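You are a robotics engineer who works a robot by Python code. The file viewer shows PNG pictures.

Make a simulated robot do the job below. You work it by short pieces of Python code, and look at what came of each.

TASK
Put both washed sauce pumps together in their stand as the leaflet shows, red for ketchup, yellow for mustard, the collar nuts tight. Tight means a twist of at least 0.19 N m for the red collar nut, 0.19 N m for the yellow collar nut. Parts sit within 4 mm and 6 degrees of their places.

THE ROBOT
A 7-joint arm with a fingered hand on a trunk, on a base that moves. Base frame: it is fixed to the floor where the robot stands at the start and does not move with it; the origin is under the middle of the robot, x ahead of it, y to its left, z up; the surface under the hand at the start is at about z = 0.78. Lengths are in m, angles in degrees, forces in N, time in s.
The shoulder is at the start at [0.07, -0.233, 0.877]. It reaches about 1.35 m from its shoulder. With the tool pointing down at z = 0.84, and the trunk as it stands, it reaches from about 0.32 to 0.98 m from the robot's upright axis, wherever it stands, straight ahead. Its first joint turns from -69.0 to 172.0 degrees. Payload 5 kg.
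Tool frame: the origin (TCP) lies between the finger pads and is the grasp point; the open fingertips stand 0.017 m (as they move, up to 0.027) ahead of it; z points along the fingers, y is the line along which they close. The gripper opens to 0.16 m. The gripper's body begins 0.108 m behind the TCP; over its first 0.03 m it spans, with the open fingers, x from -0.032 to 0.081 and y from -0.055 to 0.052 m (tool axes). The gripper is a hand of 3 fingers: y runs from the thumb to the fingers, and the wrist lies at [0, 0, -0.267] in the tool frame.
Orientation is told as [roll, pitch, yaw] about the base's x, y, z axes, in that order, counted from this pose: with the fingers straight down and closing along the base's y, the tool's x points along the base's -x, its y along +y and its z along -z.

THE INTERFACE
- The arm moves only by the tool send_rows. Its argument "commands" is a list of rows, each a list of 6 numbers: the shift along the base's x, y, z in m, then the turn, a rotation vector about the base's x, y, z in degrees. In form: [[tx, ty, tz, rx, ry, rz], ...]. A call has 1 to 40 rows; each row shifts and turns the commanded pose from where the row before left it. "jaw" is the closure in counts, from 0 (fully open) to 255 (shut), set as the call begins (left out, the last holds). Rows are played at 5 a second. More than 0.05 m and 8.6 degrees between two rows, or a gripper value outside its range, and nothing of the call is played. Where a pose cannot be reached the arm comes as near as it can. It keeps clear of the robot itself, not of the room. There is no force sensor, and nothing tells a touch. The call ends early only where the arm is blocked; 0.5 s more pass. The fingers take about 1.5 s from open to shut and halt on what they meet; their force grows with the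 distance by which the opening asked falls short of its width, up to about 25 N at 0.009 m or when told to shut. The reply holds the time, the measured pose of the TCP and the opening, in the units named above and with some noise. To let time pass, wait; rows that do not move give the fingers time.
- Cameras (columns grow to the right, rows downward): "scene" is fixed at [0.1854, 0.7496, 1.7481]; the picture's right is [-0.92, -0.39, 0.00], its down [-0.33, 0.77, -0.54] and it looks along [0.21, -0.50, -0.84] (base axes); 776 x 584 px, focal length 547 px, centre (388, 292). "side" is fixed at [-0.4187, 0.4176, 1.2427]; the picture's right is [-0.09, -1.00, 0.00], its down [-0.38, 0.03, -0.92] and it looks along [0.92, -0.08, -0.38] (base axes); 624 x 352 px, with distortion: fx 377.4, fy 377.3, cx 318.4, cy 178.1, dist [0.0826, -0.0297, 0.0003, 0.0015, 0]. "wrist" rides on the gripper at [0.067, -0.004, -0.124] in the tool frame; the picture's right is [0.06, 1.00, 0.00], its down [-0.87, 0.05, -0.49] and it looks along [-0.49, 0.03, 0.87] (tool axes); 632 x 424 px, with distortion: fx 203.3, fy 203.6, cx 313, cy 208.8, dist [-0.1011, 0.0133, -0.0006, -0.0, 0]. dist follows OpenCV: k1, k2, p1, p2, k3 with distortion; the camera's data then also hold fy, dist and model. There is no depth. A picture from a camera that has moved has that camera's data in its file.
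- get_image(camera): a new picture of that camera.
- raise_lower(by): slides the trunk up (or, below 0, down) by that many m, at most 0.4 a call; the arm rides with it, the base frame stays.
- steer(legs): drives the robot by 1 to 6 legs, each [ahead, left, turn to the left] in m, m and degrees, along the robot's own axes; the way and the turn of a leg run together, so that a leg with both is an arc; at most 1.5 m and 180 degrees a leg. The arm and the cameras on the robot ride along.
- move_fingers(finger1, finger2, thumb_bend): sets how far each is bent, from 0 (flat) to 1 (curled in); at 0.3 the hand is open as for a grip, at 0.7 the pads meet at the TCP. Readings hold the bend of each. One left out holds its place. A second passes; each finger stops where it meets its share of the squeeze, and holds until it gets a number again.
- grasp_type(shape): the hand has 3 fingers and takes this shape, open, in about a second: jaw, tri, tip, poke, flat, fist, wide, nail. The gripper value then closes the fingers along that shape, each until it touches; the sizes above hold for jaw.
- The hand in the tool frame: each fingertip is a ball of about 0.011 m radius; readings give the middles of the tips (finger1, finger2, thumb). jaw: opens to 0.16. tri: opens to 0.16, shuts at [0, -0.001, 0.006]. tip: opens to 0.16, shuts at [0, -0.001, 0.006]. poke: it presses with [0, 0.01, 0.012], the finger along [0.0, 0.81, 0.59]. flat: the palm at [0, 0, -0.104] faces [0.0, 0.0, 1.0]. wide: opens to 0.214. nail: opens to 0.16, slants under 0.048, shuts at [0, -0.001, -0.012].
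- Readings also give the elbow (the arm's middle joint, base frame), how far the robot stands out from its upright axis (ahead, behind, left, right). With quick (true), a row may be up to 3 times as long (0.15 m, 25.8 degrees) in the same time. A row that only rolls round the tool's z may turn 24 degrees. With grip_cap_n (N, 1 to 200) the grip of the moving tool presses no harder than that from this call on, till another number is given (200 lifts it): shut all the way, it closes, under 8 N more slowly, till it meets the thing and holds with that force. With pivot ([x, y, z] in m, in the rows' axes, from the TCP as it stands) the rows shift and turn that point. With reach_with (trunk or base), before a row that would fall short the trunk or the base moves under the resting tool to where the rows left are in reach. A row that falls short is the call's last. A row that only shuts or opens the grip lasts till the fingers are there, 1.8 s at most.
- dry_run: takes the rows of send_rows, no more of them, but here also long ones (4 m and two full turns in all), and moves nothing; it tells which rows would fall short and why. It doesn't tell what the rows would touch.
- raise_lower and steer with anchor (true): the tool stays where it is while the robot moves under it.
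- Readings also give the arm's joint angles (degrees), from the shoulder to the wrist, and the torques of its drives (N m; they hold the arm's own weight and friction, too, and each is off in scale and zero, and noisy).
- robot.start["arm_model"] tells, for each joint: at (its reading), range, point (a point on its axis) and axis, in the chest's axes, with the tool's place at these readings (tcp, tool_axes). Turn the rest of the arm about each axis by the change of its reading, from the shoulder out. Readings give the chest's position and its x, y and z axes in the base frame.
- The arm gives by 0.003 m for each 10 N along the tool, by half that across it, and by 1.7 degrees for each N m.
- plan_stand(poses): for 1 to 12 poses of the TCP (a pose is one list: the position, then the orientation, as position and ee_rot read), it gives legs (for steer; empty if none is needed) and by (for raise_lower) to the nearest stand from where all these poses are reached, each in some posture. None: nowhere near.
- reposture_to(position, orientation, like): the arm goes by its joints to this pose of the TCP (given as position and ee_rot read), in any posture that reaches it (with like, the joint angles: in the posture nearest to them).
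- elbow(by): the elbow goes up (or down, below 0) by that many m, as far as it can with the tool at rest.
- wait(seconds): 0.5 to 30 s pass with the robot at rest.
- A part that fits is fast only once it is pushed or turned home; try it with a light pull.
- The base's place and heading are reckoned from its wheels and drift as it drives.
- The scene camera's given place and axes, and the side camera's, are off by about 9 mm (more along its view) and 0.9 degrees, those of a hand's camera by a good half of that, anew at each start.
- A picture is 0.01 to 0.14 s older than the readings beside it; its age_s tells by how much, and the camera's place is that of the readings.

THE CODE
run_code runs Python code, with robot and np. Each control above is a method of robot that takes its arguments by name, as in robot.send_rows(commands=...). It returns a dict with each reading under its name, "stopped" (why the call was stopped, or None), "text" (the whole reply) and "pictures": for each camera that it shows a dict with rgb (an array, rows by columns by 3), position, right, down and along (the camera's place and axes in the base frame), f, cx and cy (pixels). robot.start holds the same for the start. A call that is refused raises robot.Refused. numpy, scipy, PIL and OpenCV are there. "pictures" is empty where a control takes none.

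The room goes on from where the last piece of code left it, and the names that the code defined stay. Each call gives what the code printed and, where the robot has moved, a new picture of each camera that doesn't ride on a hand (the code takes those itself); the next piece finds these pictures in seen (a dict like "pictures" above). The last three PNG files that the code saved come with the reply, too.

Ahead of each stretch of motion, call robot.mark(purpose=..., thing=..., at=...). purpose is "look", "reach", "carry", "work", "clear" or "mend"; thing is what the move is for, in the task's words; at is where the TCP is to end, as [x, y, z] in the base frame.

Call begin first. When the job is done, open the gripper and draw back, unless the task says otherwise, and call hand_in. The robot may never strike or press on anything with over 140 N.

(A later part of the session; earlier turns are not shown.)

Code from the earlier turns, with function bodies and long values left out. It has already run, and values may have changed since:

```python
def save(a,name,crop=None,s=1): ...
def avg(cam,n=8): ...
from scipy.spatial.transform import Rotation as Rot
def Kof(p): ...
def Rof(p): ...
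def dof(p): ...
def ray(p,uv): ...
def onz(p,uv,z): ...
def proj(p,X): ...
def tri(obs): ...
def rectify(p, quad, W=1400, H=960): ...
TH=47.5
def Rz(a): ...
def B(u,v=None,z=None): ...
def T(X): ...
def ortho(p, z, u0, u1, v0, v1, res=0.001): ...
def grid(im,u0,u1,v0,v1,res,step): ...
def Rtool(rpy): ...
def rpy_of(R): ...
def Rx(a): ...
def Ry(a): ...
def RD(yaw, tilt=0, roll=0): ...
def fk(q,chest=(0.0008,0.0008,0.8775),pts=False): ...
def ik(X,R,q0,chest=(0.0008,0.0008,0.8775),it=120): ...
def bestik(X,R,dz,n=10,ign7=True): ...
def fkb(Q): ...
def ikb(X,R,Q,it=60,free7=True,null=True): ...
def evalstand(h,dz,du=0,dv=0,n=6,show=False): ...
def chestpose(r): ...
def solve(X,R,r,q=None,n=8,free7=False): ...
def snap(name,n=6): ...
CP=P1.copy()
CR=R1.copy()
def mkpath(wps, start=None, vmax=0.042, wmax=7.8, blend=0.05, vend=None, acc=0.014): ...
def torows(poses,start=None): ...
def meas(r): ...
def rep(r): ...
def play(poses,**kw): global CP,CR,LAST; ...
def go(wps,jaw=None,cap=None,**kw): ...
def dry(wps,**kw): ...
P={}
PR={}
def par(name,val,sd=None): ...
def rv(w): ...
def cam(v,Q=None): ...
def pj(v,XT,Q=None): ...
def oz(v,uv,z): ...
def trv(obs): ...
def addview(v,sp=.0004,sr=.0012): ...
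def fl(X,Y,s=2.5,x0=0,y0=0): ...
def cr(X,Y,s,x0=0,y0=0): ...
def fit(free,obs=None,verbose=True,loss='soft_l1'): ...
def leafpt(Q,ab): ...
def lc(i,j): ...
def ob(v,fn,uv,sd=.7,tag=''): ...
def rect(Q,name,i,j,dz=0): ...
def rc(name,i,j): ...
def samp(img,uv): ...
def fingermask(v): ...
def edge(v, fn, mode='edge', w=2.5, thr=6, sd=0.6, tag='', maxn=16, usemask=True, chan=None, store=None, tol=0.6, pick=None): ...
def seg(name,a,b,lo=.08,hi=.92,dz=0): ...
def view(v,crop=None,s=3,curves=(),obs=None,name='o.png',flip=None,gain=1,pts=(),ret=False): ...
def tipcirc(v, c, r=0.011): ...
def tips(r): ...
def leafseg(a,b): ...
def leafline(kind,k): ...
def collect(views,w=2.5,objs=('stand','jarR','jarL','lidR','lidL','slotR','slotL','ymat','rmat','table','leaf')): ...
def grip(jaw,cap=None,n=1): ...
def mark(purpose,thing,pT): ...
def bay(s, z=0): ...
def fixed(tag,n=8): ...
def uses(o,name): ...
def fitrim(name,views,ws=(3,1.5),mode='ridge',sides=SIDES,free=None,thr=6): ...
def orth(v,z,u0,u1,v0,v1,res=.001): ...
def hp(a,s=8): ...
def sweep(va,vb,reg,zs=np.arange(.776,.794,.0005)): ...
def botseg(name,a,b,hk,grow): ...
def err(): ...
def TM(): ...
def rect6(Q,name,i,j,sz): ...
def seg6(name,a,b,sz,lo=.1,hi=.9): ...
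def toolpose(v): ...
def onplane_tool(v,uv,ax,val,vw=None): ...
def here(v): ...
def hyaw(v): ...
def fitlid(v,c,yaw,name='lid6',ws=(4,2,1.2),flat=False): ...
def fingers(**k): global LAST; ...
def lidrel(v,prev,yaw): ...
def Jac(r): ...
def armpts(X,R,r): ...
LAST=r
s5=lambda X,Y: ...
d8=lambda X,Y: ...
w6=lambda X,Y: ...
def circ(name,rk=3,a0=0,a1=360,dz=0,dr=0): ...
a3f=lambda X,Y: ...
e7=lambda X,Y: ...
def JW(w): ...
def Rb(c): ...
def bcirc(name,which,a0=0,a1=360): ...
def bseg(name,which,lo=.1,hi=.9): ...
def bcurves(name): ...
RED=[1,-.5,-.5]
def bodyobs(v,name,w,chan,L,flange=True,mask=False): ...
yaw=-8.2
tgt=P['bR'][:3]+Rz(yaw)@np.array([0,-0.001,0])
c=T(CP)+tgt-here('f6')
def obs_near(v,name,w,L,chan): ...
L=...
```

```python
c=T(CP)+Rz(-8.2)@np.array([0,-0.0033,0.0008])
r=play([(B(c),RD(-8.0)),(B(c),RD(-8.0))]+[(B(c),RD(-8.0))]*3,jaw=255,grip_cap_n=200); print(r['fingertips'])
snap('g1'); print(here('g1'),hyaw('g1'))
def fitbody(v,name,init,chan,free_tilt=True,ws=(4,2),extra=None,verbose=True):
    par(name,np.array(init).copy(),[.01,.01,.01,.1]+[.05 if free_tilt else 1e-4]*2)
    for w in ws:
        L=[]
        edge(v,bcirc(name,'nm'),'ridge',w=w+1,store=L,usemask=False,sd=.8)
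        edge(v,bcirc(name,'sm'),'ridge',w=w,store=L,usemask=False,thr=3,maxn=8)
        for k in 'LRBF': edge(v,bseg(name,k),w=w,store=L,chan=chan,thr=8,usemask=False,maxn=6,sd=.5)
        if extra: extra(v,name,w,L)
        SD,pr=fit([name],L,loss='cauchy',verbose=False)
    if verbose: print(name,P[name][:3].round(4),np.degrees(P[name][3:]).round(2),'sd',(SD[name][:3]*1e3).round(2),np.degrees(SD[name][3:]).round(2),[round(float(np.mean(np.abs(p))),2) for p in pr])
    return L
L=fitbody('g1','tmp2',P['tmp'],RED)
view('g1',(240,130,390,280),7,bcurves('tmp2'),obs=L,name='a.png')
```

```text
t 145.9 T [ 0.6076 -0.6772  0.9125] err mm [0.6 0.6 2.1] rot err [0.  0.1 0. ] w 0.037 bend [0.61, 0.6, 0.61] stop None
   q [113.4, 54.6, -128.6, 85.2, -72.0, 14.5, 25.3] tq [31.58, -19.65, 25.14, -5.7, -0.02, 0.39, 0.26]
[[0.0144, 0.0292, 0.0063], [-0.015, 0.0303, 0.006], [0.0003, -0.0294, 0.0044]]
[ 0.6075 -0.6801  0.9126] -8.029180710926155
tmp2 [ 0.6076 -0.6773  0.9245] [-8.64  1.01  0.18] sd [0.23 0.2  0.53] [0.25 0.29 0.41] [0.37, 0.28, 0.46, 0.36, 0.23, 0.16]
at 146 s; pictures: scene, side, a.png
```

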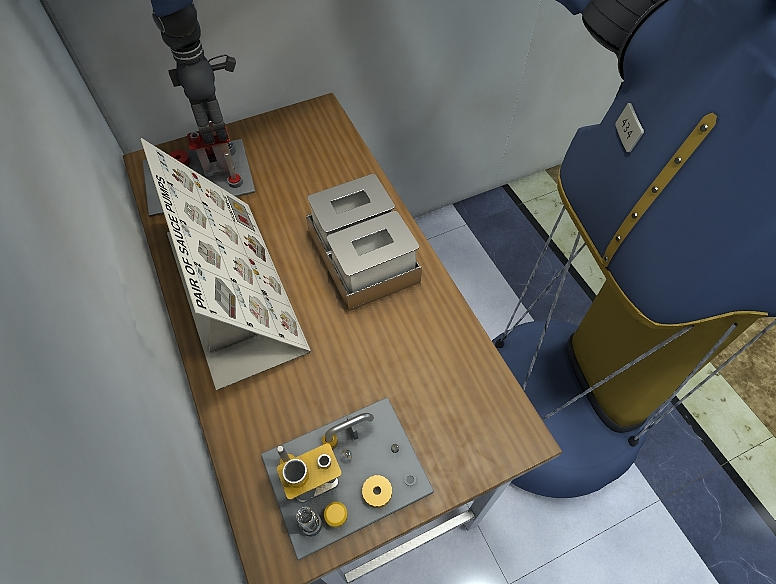

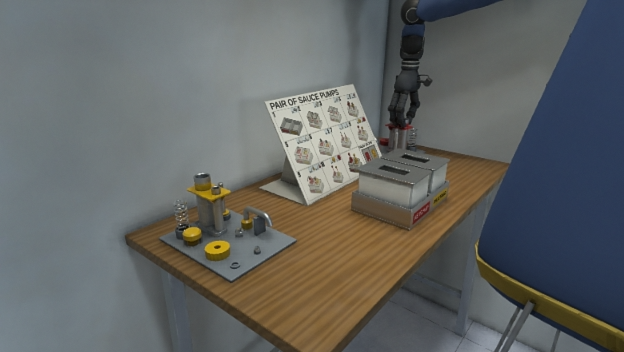

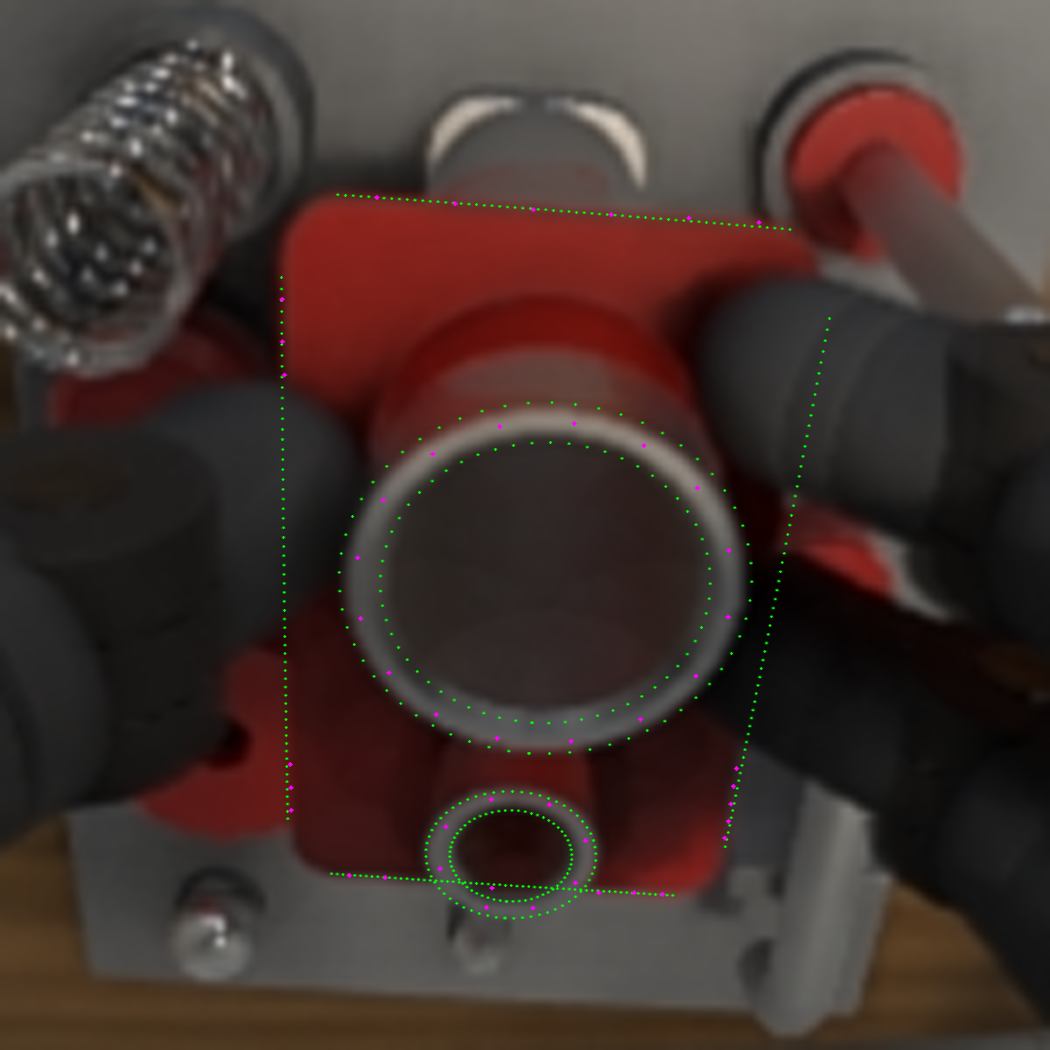

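```python
X,R=toolpose('g1')
tp=T(X+np.array(LAST['fingertips'])@R.T); print(tp, np.linalg.norm((tp-P['tmp2'][:3])[:,:2],axis=1))
view('g1',(240,130,390,280),7,[tipcirc('g1',t) for t in tp],name='a.png',gain=2)
print(P['lidK'],P['lidY'])
c0=T(CP)
wps=[(B([c0[0],c0[1],0.99]),RD(-8)),(B([0.56,-0.62,1.06]),RD(20)),(B([0.44,-0.40,1.07]),RD(130)),(B([0.4377,-0.233,1.06]),RD(179.7)),(B([0.4377,-0.233,1.04]),RD(179.7))]
dry(wps)
```

```text
[[ 0.5973 -0.6492  0.9062]
 [ 0.6266 -0.6522  0.9065]
 [ 0.6031 -0.7091  0.9082]] [0.0299 0.0315 0.0322]
[ 0.4193 -0.2332  0.9016  1.5663  0.     -0.    ] [ 0.4143 -0.3478  0.9021  1.5533 -0.     -0.    ]
29 rows: every row is in reach
fingertips at the last pose, as now bent (base frame): [[0.497, 0.159, 1.034], [0.478, 0.136, 1.035], [0.449, 0.183, 1.036]]
at 146 s; pictures: scene, side, a.png
```

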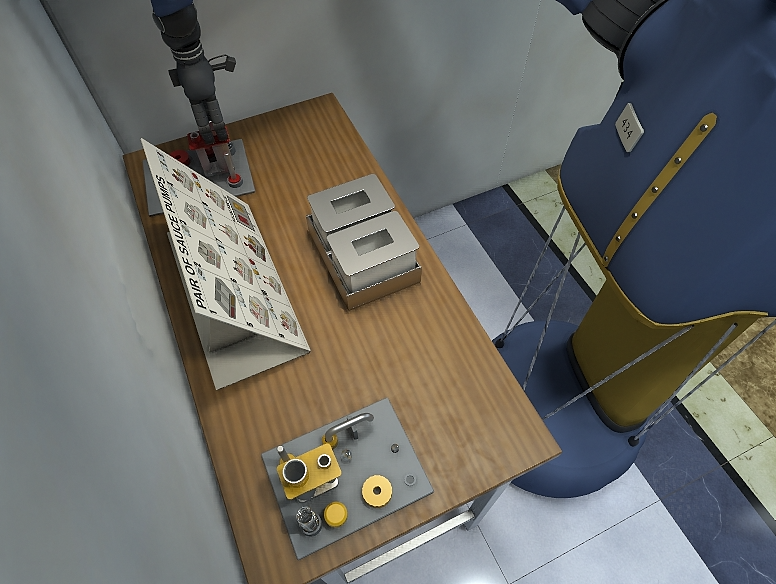

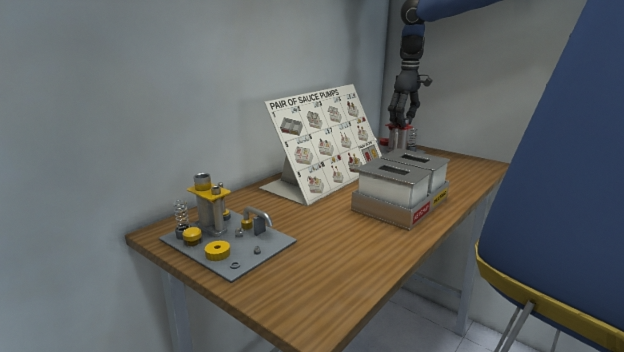

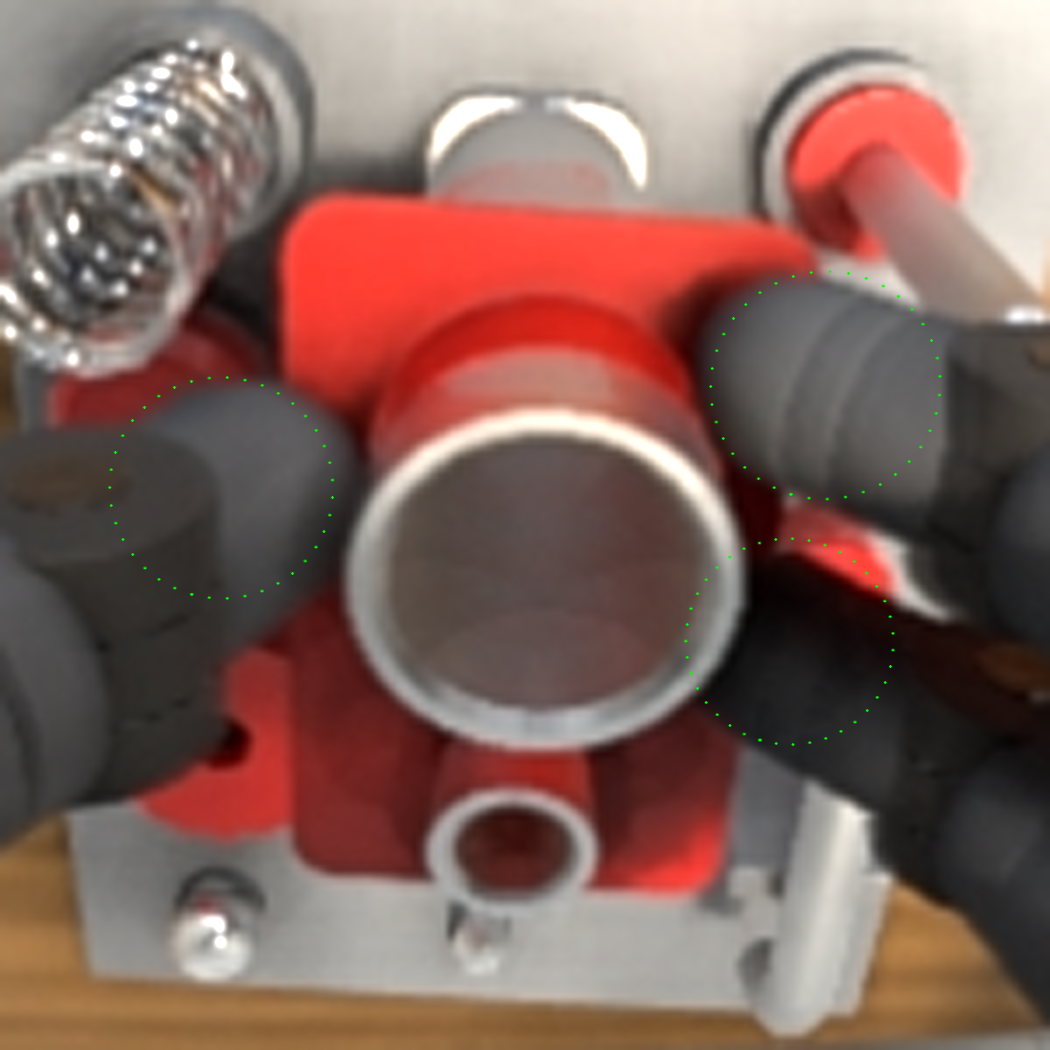

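```python
def inhand(v,name):
    X,R=toolpose(v); Rt=Rz(-TH)@R
    p=Rt.T@(P[name][:3]-T(X)); Rr=Rt.T@Rb(P[name]); return p,Rr
def predict(v,p,Rr):
    X,R=toolpose(v); Rt=Rz(-TH)@R; Rw=Rt@Rr
    e=Rot.from_matrix(Rw).as_euler('ZYX'); return np.r_[T(X)+Rt@p,e]
pin,Rin=inhand('g1','tmp2'); print(pin,predict('g1',pin,Rin),P['tmp2'])
mark('carry','red pump body',[0.4377,-0.233,0.925])
c0=T(CP)
r=go([(B(c0+[0,0,0.03]),None,0.012)]); print(r['fingertips'])
snap('g2'); L=fitbody('g2','tmp3',predict('g2',pin,Rin),RED)
p2,R2=inhand('g2','tmp3'); print(p2, np.degrees(Rot.from_matrix(R2@Rin.T).as_rotvec()))
view('g2',(240,130,390,280),7,bcurves('tmp3'),obs=L,name='a.png',gain=1.5)
```

```text
[ 0.0003  0.0028 -0.0119] [ 0.6076 -0.6773  0.9245 -0.1508  0.0176  0.0031] [ 0.6076 -0.6773  0.9245 -0.1508  0.0176  0.0031]
t 147.3 T [ 0.6087 -0.6783  0.9408] err mm [ 1.6 -0.6  0.4] rot err [0.  0.2 0. ] w 0.0272 bend [0.64, 0.63, 0.63] stop None
   q [115.7, 54.5, -128.8, 85.3, -73.9, 15.6, 25.0] tq [32.56, -20.71, 26.83, -6.97, -0.08, 0.3, 0.24]
[[0.0149, 0.0222, 0.005], [-0.0154, 0.0243, 0.0058], [0.0002, -0.0236, 0.0038]]
tmp3 [ 0.6071 -0.6748  0.953 ] [-12.86  -0.39  -0.72] sd [0.39 0.25 0.95] [0.44 0.46 0.6 ] [0.76, 0.54, 0.23, 0.97]
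[ 0.0022  0.0037 -0.0121] [ 1.0053 -1.3808  4.3188]
at 147 s; pictures: scene, side, a.png
```

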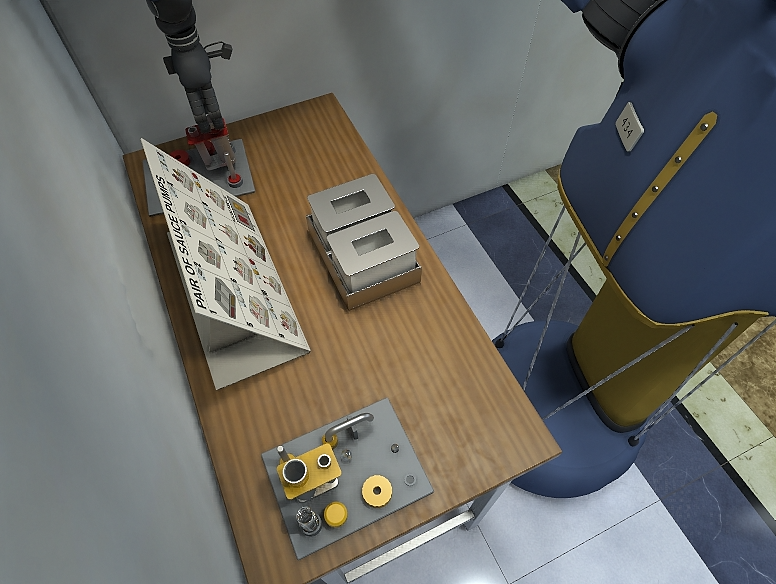

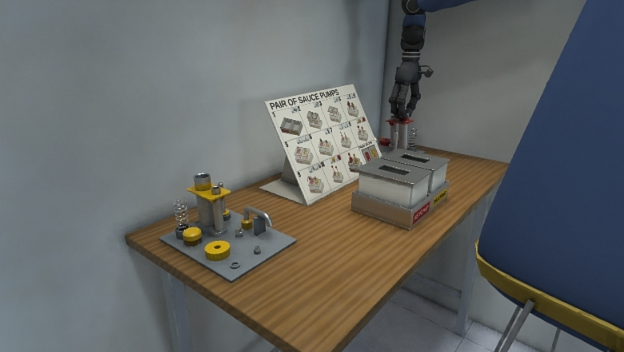

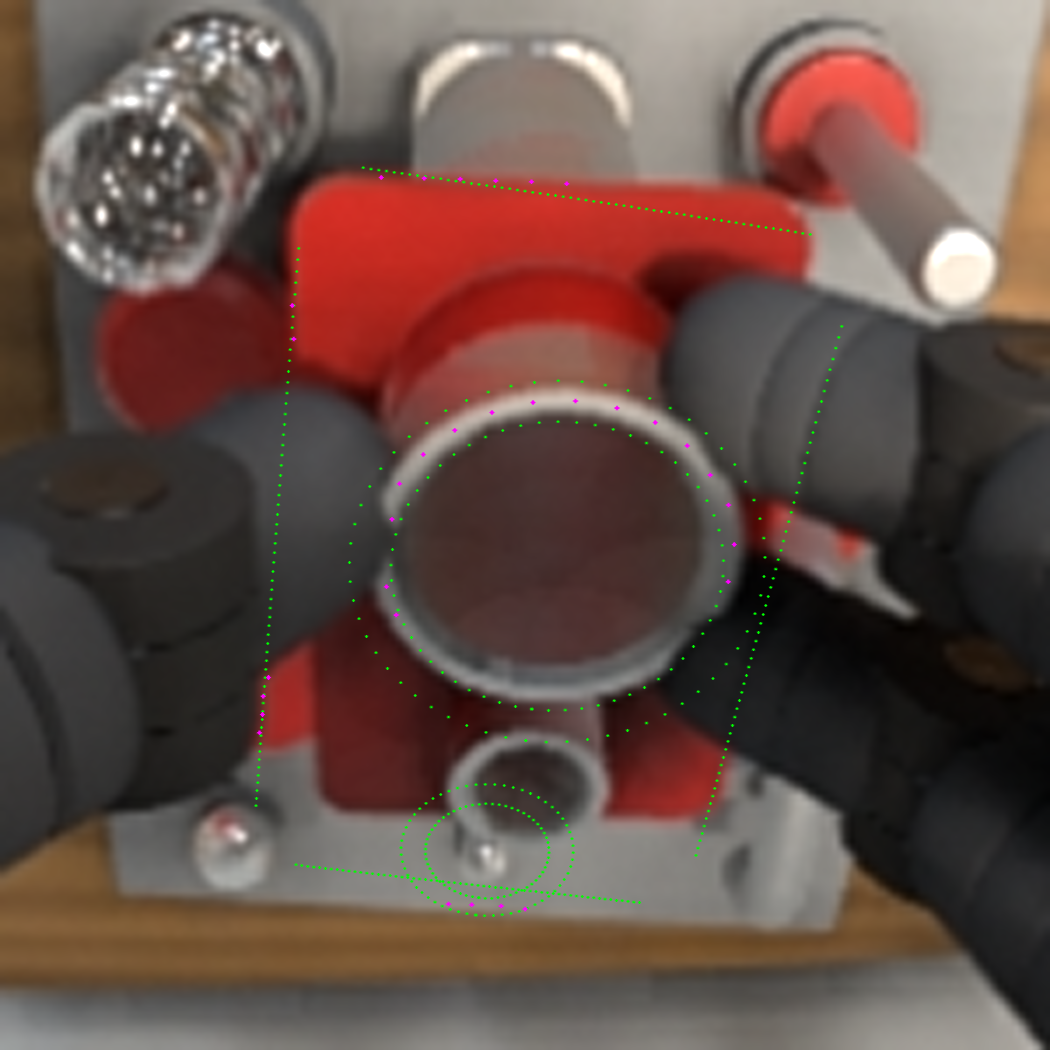

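```python
best=None
for dz in (0.012,0.015,0.018,0.021):
    init=predict('g2',pin,Rin); init[2]-=dz; init[3]+=np.radians(1.5); init[1]+=0.001
    L=fitbody('g2','tmp3',init,RED)
init=predict('g2',pin,Rin); init[2]-=0.017; init[3]+=np.radians(1.5); init[1]+=0.001
L=fitbody('g2','tmp3',init,RED,ws=(5,3,2))
p2,R2=inhand('g2','tmp3'); print(p2, np.degrees(Rot.from_matrix(R2@Rin.T).as_rotvec()))
X,R=toolpose('g2'); tp=T(X+np.array(LAST['fingertips'])@R.T); print(tp)
view('g2',(240,130,390,280),7,bcurves('tmp3')+[tipcirc('g2',t) for t in tp],obs=L,name='a.png',gain=1.5)
fixed('g2'); view('Dg2',(365,90,445,170),10,name='b.png',gain=1.6); view('Sg2',(160,90,270,200),8,name='c.png',gain=1.4)
```

```text
tmp3 [ 0.6096 -0.6748  0.9456] [-6.71  5.2  -0.97] sd [0.24 0.2  0.58] [0.26 0.28 0.43] [0.18, 0.33, 0.11, 0.17, 0.08]
tmp3 [ 0.6096 -0.6748  0.9456] [-6.7   5.19 -0.97] sd [0.24 0.2  0.58] [0.26 0.28 0.44] [0.2, 0.34, 0.09, 0.17, 0.07]
tmp3 [ 0.6096 -0.6748  0.9455] [-6.7   5.18 -1.01] sd [0.24 0.2  0.58] [0.26 0.28 0.43] [0.18, 0.32, 0.08, 0.17, 0.05]
tmp3 [ 0.6111 -0.6773  0.9328] [-6.02  0.74 -0.35] sd [2.6  2.22 9.54] [0.52 2.65 2.18] [0.08, 0.09]
tmp3 [ 0.6096 -0.6748  0.9456] [-6.69  5.2  -0.96] sd [0.24 0.2  0.58] [0.27 0.28 0.43] [0.19, 0.34, 0.1, 0.16, 0.08]
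[-0.0002  0.004  -0.0046] [ 1.209   4.1496 -1.9109]
[[ 0.5971 -0.6547  0.9359]
 [ 0.6274 -0.6568  0.9351]
 [ 0.6054 -0.7021  0.9371]]
at 147 s; pictures: a.png, b.png, c.png
```

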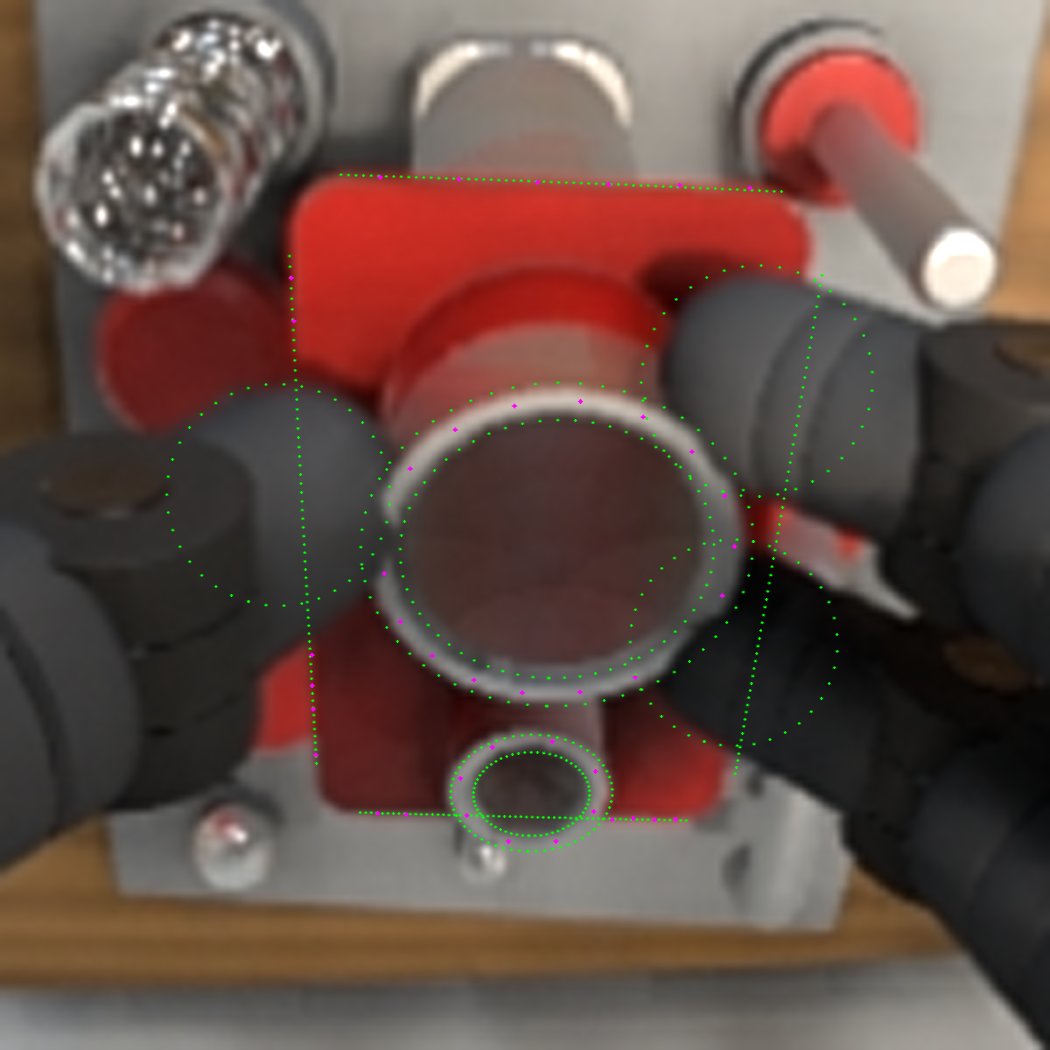

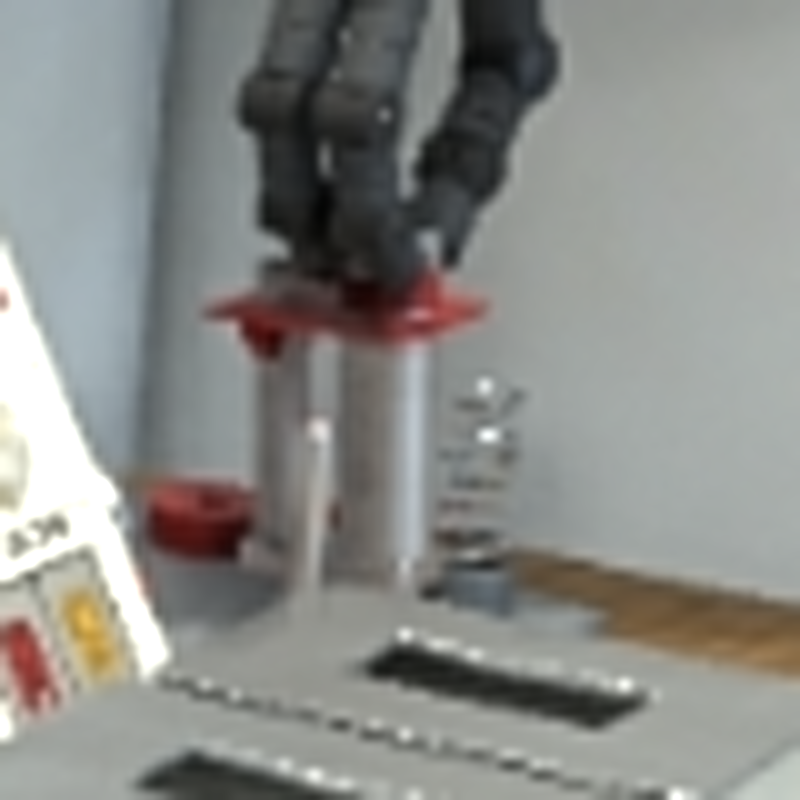

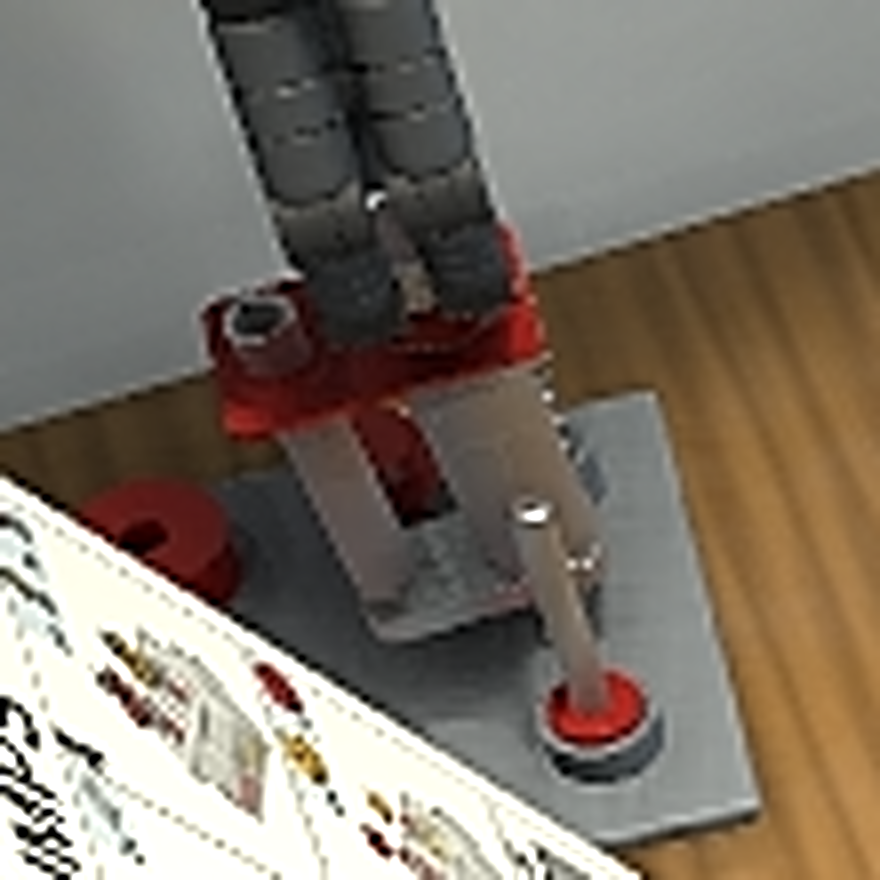

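```python
r=robot.wait(seconds=1.0); LAST=r; rep(r); print(r['fingertips'])
snap('g3'); L=fitbody('g3','tmp4',predict('g3',p2,R2),RED)
p3,R3=inhand('g3','tmp4'); print(p3, np.degrees(Rot.from_matrix(R3@R2.T).as_rotvec()))
view('g3',(240,130,390,280),7,bcurves('tmp4'),obs=L,name='a.png',gain=1.5)
```

```text
t 148.3 T [ 0.6084 -0.6784  0.9408] err mm [ 1.4 -0.7  0.4] rot err [0.  0.2 0. ] w 0.0272 bend [0.64, 0.63, 0.63] stop None
   q [115.7, 54.5, -128.8, 85.3, -73.9, 15.6, 25.0] tq [32.67, -22.22, 27.36, -6.61, 0.06, 0.28, 0.25]
[[0.0149, 0.0222, 0.005], [-0.0154, 0.0243, 0.0058], [0.0002, -0.0236, 0.0038]]
tmp4 [ 0.6093 -0.675   0.9457] [-6.69  5.46 -0.99] sd [0.24 0.2  0.58] [0.27 0.28 0.43] [0.16, 0.34, 0.09, 0.16, 0.09]
[-0.0002  0.004  -0.0048] [ 0.0397  0.2606 -0.0089]
at 148 s; pictures: scene, side, a.png
```

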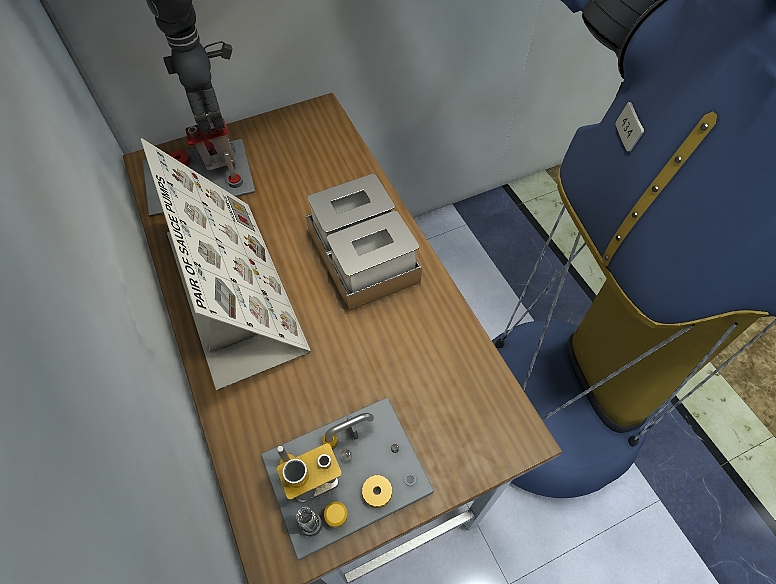

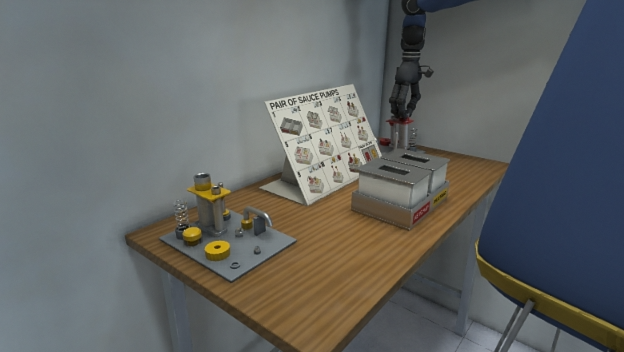

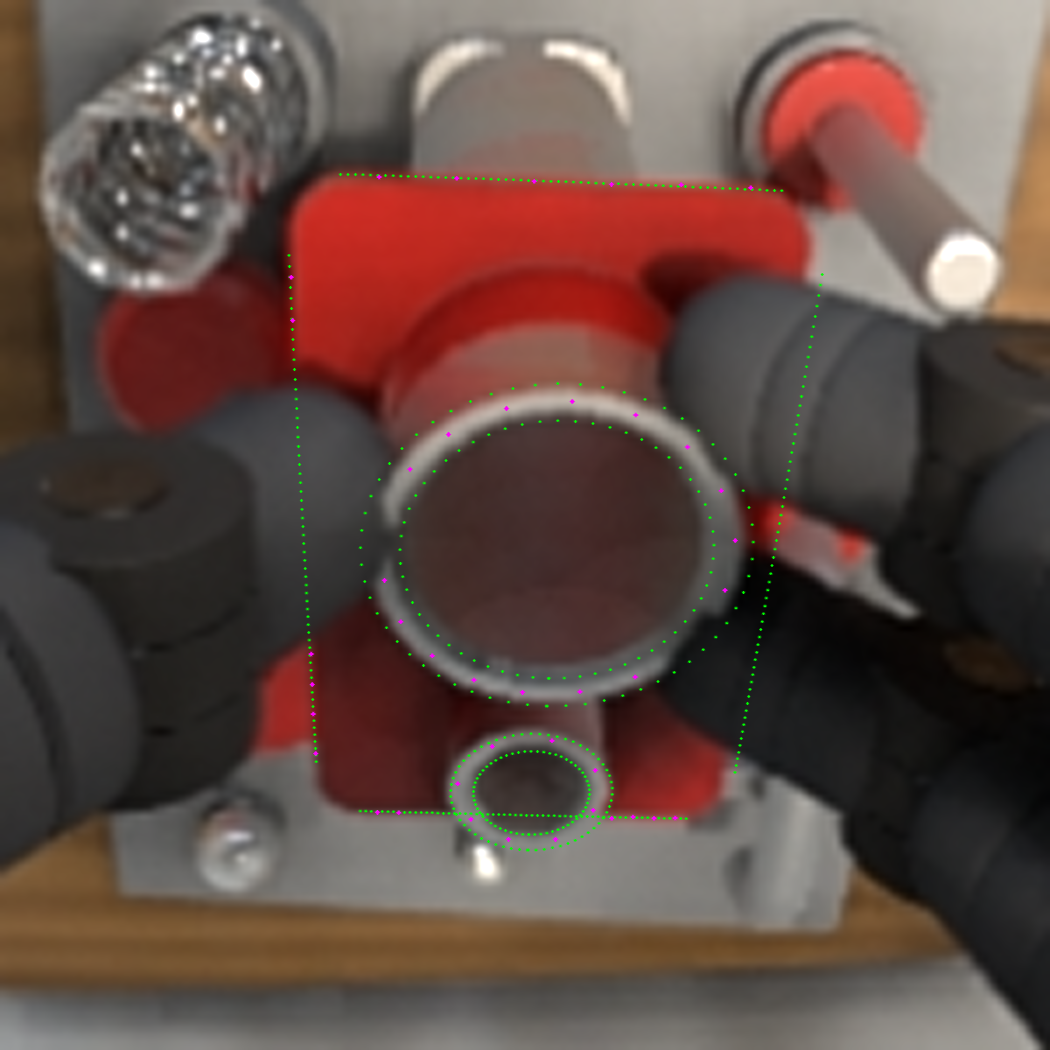

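```python
def bobs(v,name,w,chan,L,arcs=((0,360),),fl='LRBF'):
    for a0,a1 in arcs:
        edge(v,bcirc(name,'ni',a0,a1),'edge',w=w,store=L,usemask=False,sd=.4,thr=6,maxn=8)
        edge(v,bcirc(name,'no',a0,a1),'edge',w=w,store=L,usemask=False,sd=.4,thr=6,maxn=8)
    edge(v,bcirc(name,'sm'),'ridge',w=w+.5,store=L,usemask=False,thr=3,maxn=8)
    for k in fl:
        f=bseg(name,k)
        for t0,t1 in ([(0,.25),(.8,1)] if k in 'LR' else [(0,1)]):
            edge(v,(lambda Q,t,f=f,t0=t0,t1=t1:f(Q,t0+(t1-t0)*t)),w=w+.5,store=L,chan=chan,thr=8,usemask=False,maxn=4,sd=.4)
bd_old=P['bdim'].copy()
P['bdim'][0]=0.0181
par('tmp',P['tmp'],[.01,.01,.01,.1,2e-3,2e-3])
for it in range(3):
    L=[]
    for v,n in (('g0','tmp'),('f6','bR'),('g1','tmp2'),('g3','tmp4')): bobs(v,n,1.6,RED,L,arcs=((-80,80),(100,260)) if v!='g3' else ((-40,40),(120,240),(75,105)))
    PR['bdim']=(P['bdim'].copy(),np.array([.001,.001,1e-5,.001,.001,.001,.001,.001,.001,.001]))
    SD,pr=fit(['bdim','tmp','bR','tmp2','tmp4'],L,loss='cauchy')
print(P['bdim'],SD['bdim']); 
for v,n in (('g0','tmp'),('f6','bR'),('g1','tmp2'),('g3','tmp4')): print(n,P[n][:3],np.degrees(P[n][3:]),inhand(v,n)[0],SD[n][:3])
view('g3',(240,130,390,280),7,bcurves('tmp4'),obs=L,name='a.png',gain=1.5)
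view('g0',(240,130,390,280),7,bcurves('tmp'),obs=L,name='b.png',gain=1.5)
```

```text
rms px {'g0': 1.05, 'f6': 0.75, 'g1': 0.09, 'g3': 0.15}
rms px {'g0': 0.1, 'f6': 0.16, 'g1': 0.11, 'g3': 0.15}
rms px {'g0': 0.1, 'f6': 0.15, 'g1': 0.11, 'g3': 0.15}
[ 0.0182  0.0161  0.0466 -0.0167  0.0102  0.0074 -0.0308 -0.0268  0.0646  0.0283] [0.0002 0.0002 0.     0.0005 0.0007 0.0007 0.0007 0.0005 0.0007 0.0003]
tmp [ 0.6096 -0.677   0.9227] [-8.1225 -0.0179 -0.0321] [-0.0014 -0.0016 -0.011 ] [0.0009 0.0001 0.0014]
bR [ 0.6093 -0.6774  0.9208] [-8.0326  0.0001 -0.0001] [-0.001   0.001   0.0361] [0.0008 0.0001 0.0019]
tmp2 [ 0.609  -0.6774  0.9225] [-8.2013 -0.0462 -0.3627] [-0.001   0.0028 -0.0099] [0.0009 0.0001 0.0014]
tmp4 [ 0.611  -0.6751  0.9427] [-6.7434  4.3088 -2.0812] [-0.002   0.0042 -0.0018] [0.0008 0.0001 0.0015]
at 148 s; pictures: a.png, b.png
```

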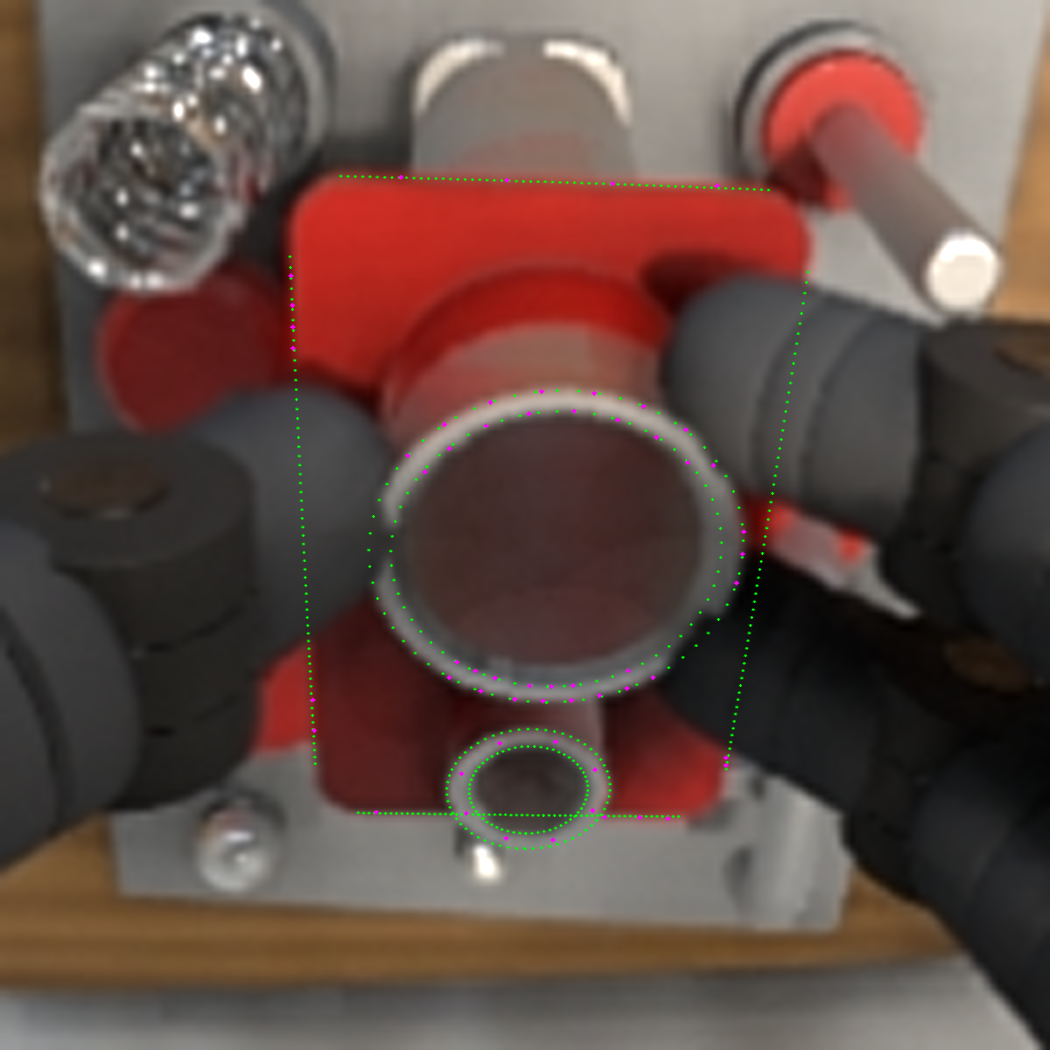

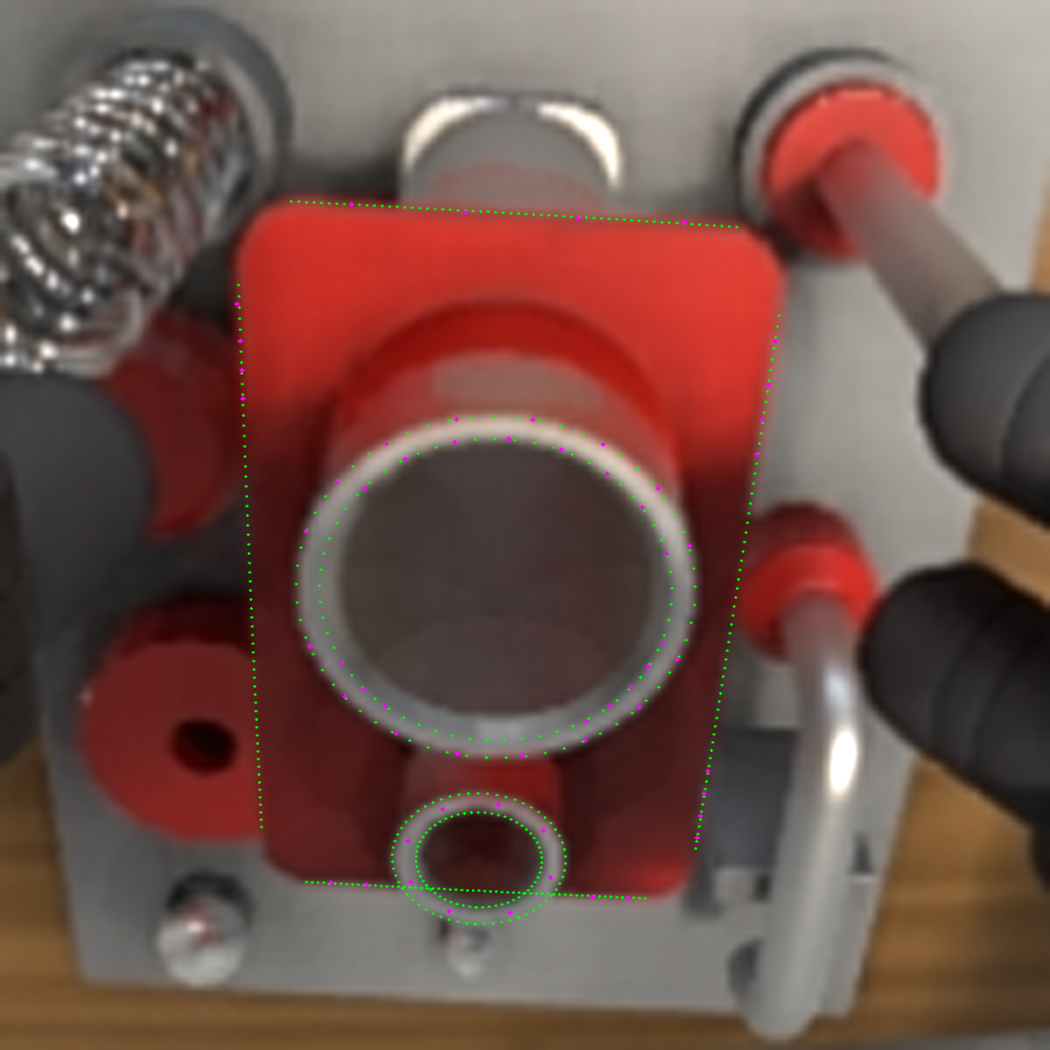

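```python
def hand_for(bp,pin,Rin):
    # tool pose (T position, base rotation) for which the held thing has pose bp
    Rt=Rb(bp)@Rin.T; return np.array(bp[:3])-Rt@pin, Rz(TH)@Rt
def cmd_for(v,XT,R):
    # commanded pose that should bring the tool to (XT,R), given the errors seen in view v
    X,Rm=toolpose(v); return CP+B(XT)-X, R@Rm.T@CR
p3,R3=inhand('g3','tmp4')
XT,R=hand_for([0.609,-0.6770,0.9215,np.radians(-8.0),0,0],p3,R3); Xc,Rc=cmd_for('g3',XT,R); print(T(Xc),T(CP))
mark('mend','red pump body',T(Xc))
r=go([(Xc+[0,0,0.008],Rc,0.01),(Xc,Rc,0.005)],blend=0.004)
snap('g4')
def fitb(v,name,init,chan,arcs=((-40,40),(120,240),(75,105)),tilt=.08,ws=(3,1.6,1.6),verbose=True,extra=None):
    par(name,np.array(init).copy(),[.01,.01,.01,.1,tilt,tilt])
    for i,w in enumerate(ws):
        L=[]
        if w>2:
            edge(v,bcirc(name,'nm'),'ridge',w=w+1,store=L,usemask=False,sd=.8); bobs(v,name,w,chan,L,arcs=())
        else: bobs(v,name,w,chan,L,arcs=arcs)
        if extra: extra(v,name,w,L)
        SD,pr=fit([name],L,loss='cauchy',verbose=False)
    if verbose: print(name,P[name][:3].round(4),np.degrees(P[name][3:]).round(2),'sd',(SD[name][:3]*1e3).round(2),np.degrees(SD[name][3:]).round(2),'rms',round(float(np.sqrt(np.mean(np.concatenate(pr)**2))),2),len(L),'inhand',inhand(v,name)[0])
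    return L
L=fitb('g4','tmp5',predict('g4',p3,R3),RED)
view('g4',(240,130,390,280),7,bcurves('tmp5'),obs=L,name='a.png',gain=1.5)
```

```text
[ 0.605  -0.6795  0.9189] [ 0.607  -0.6777  0.9404]
t 149.4 T [ 0.6059 -0.6816  0.92  ] err mm [ 0.9 -2.1  1.1] rot err [ 0.   0.1 -0.4] w 0.0271 bend [0.64, 0.63, 0.63] stop None
   q [114.3, 58.4, -127.4, 88.2, -69.2, 12.6, 27.1] tq [29.83, -20.68, 27.45, -4.98, 0.29, 0.29, 0.22]
tmp5 [ 0.6085 -0.6782  0.9218] [-8.22 -0.03 -0.14] sd [0.21 0.1  0.35] [0.2  0.18 0.27] rms 0.16 11 inhand [-0.0021  0.0042 -0.0017]
at 149 s; pictures: scene, side, a.png
```

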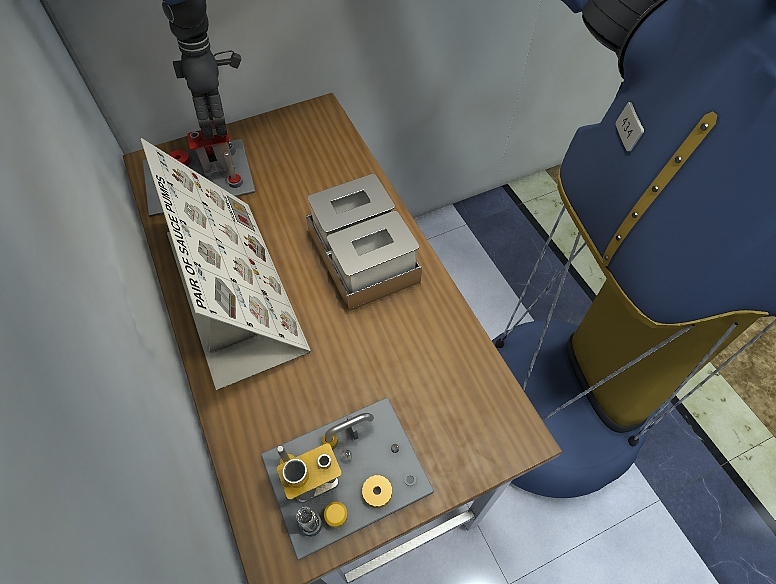

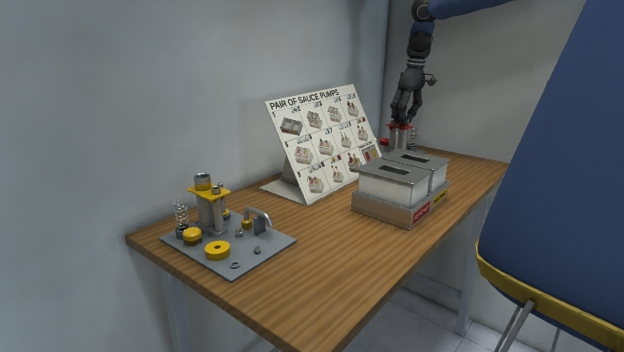

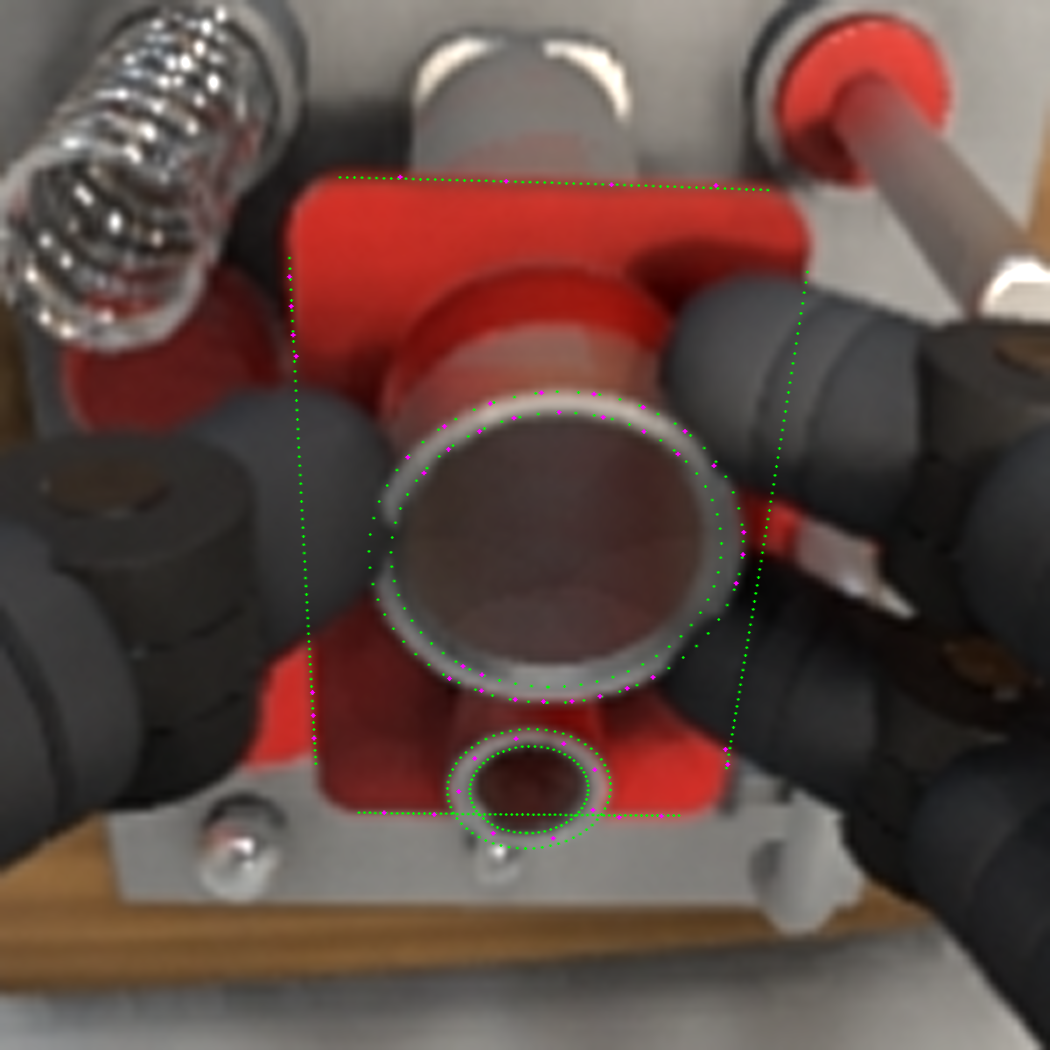

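```python
bp=P['tmp5'].copy()
tgt=bp[:3]+Rz(-8.2)@np.array([0,-0.0035,0]); tgt[2]=bp[2]-0.0095
Xc,Rc=cmd_for('g4',tgt,RD(-8.2)); print(T(Xc))
r=play([(CP,CR)]*2+mkpath([(Xc,Rc,0.005)]),jaw=JW(0.046)); print(r['fingertips'])
r=grip(255,200)
for i in range(3):
    w=LAST['grip_width']
    if w<0.031: break
    r=grip(255,n=2)
snap('g5'); L=fitb('g5','tmp5',bp,RED)
view('g5',(240,130,390,280),7,bcurves('tmp5'),obs=L,name='a.png',gain=1.5)
```

```text
[ 0.6071 -0.6793  0.9114]
t 151.5 T [ 0.6084 -0.6807  0.9123] err mm [ 1.3 -1.4  0.9] rot err [ 0.1 -0.  -0.4] w 0.0467 bend [0.58, 0.58, 0.58] stop None
   q [113.2, 54.9, -128.4, 84.9, -72.0, 14.6, 25.2] tq [31.37, -19.06, 24.74, -5.45, -0.13, 0.29, 0.26]
[[0.0145, 0.0342, 0.0053], [-0.0148, 0.0345, 0.0054], [-0.0007, -0.0347, 0.0046]]
t 152.8 T [ 0.6067 -0.68    0.9119] err mm [-0.4 -0.7  0.5] rot err [ 0.1 -0.  -0.4] w 0.0266 bend [0.64, 0.64, 0.63] stop None
   q [113.1, 54.8, -128.4, 84.9, -71.9, 14.5, 25.2] tq [31.82, -18.98, 25.86, -6.42, 0.12, 0.24, 0.2]
   tips [[0.0147, 0.023, 0.0065], [-0.015, 0.0228, 0.0058], [0.0005, -0.0252, 0.0036]]
tmp5 [ 0.6091 -0.6782  0.921 ] [-7.74 -0.02 -0.11] sd [0.16 0.08 0.3 ] [0.18 0.17 0.24] rms 0.11 12 inhand [-0.0007  0.0032 -0.0107]
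at 153 s; pictures: scene, side, a.png
```

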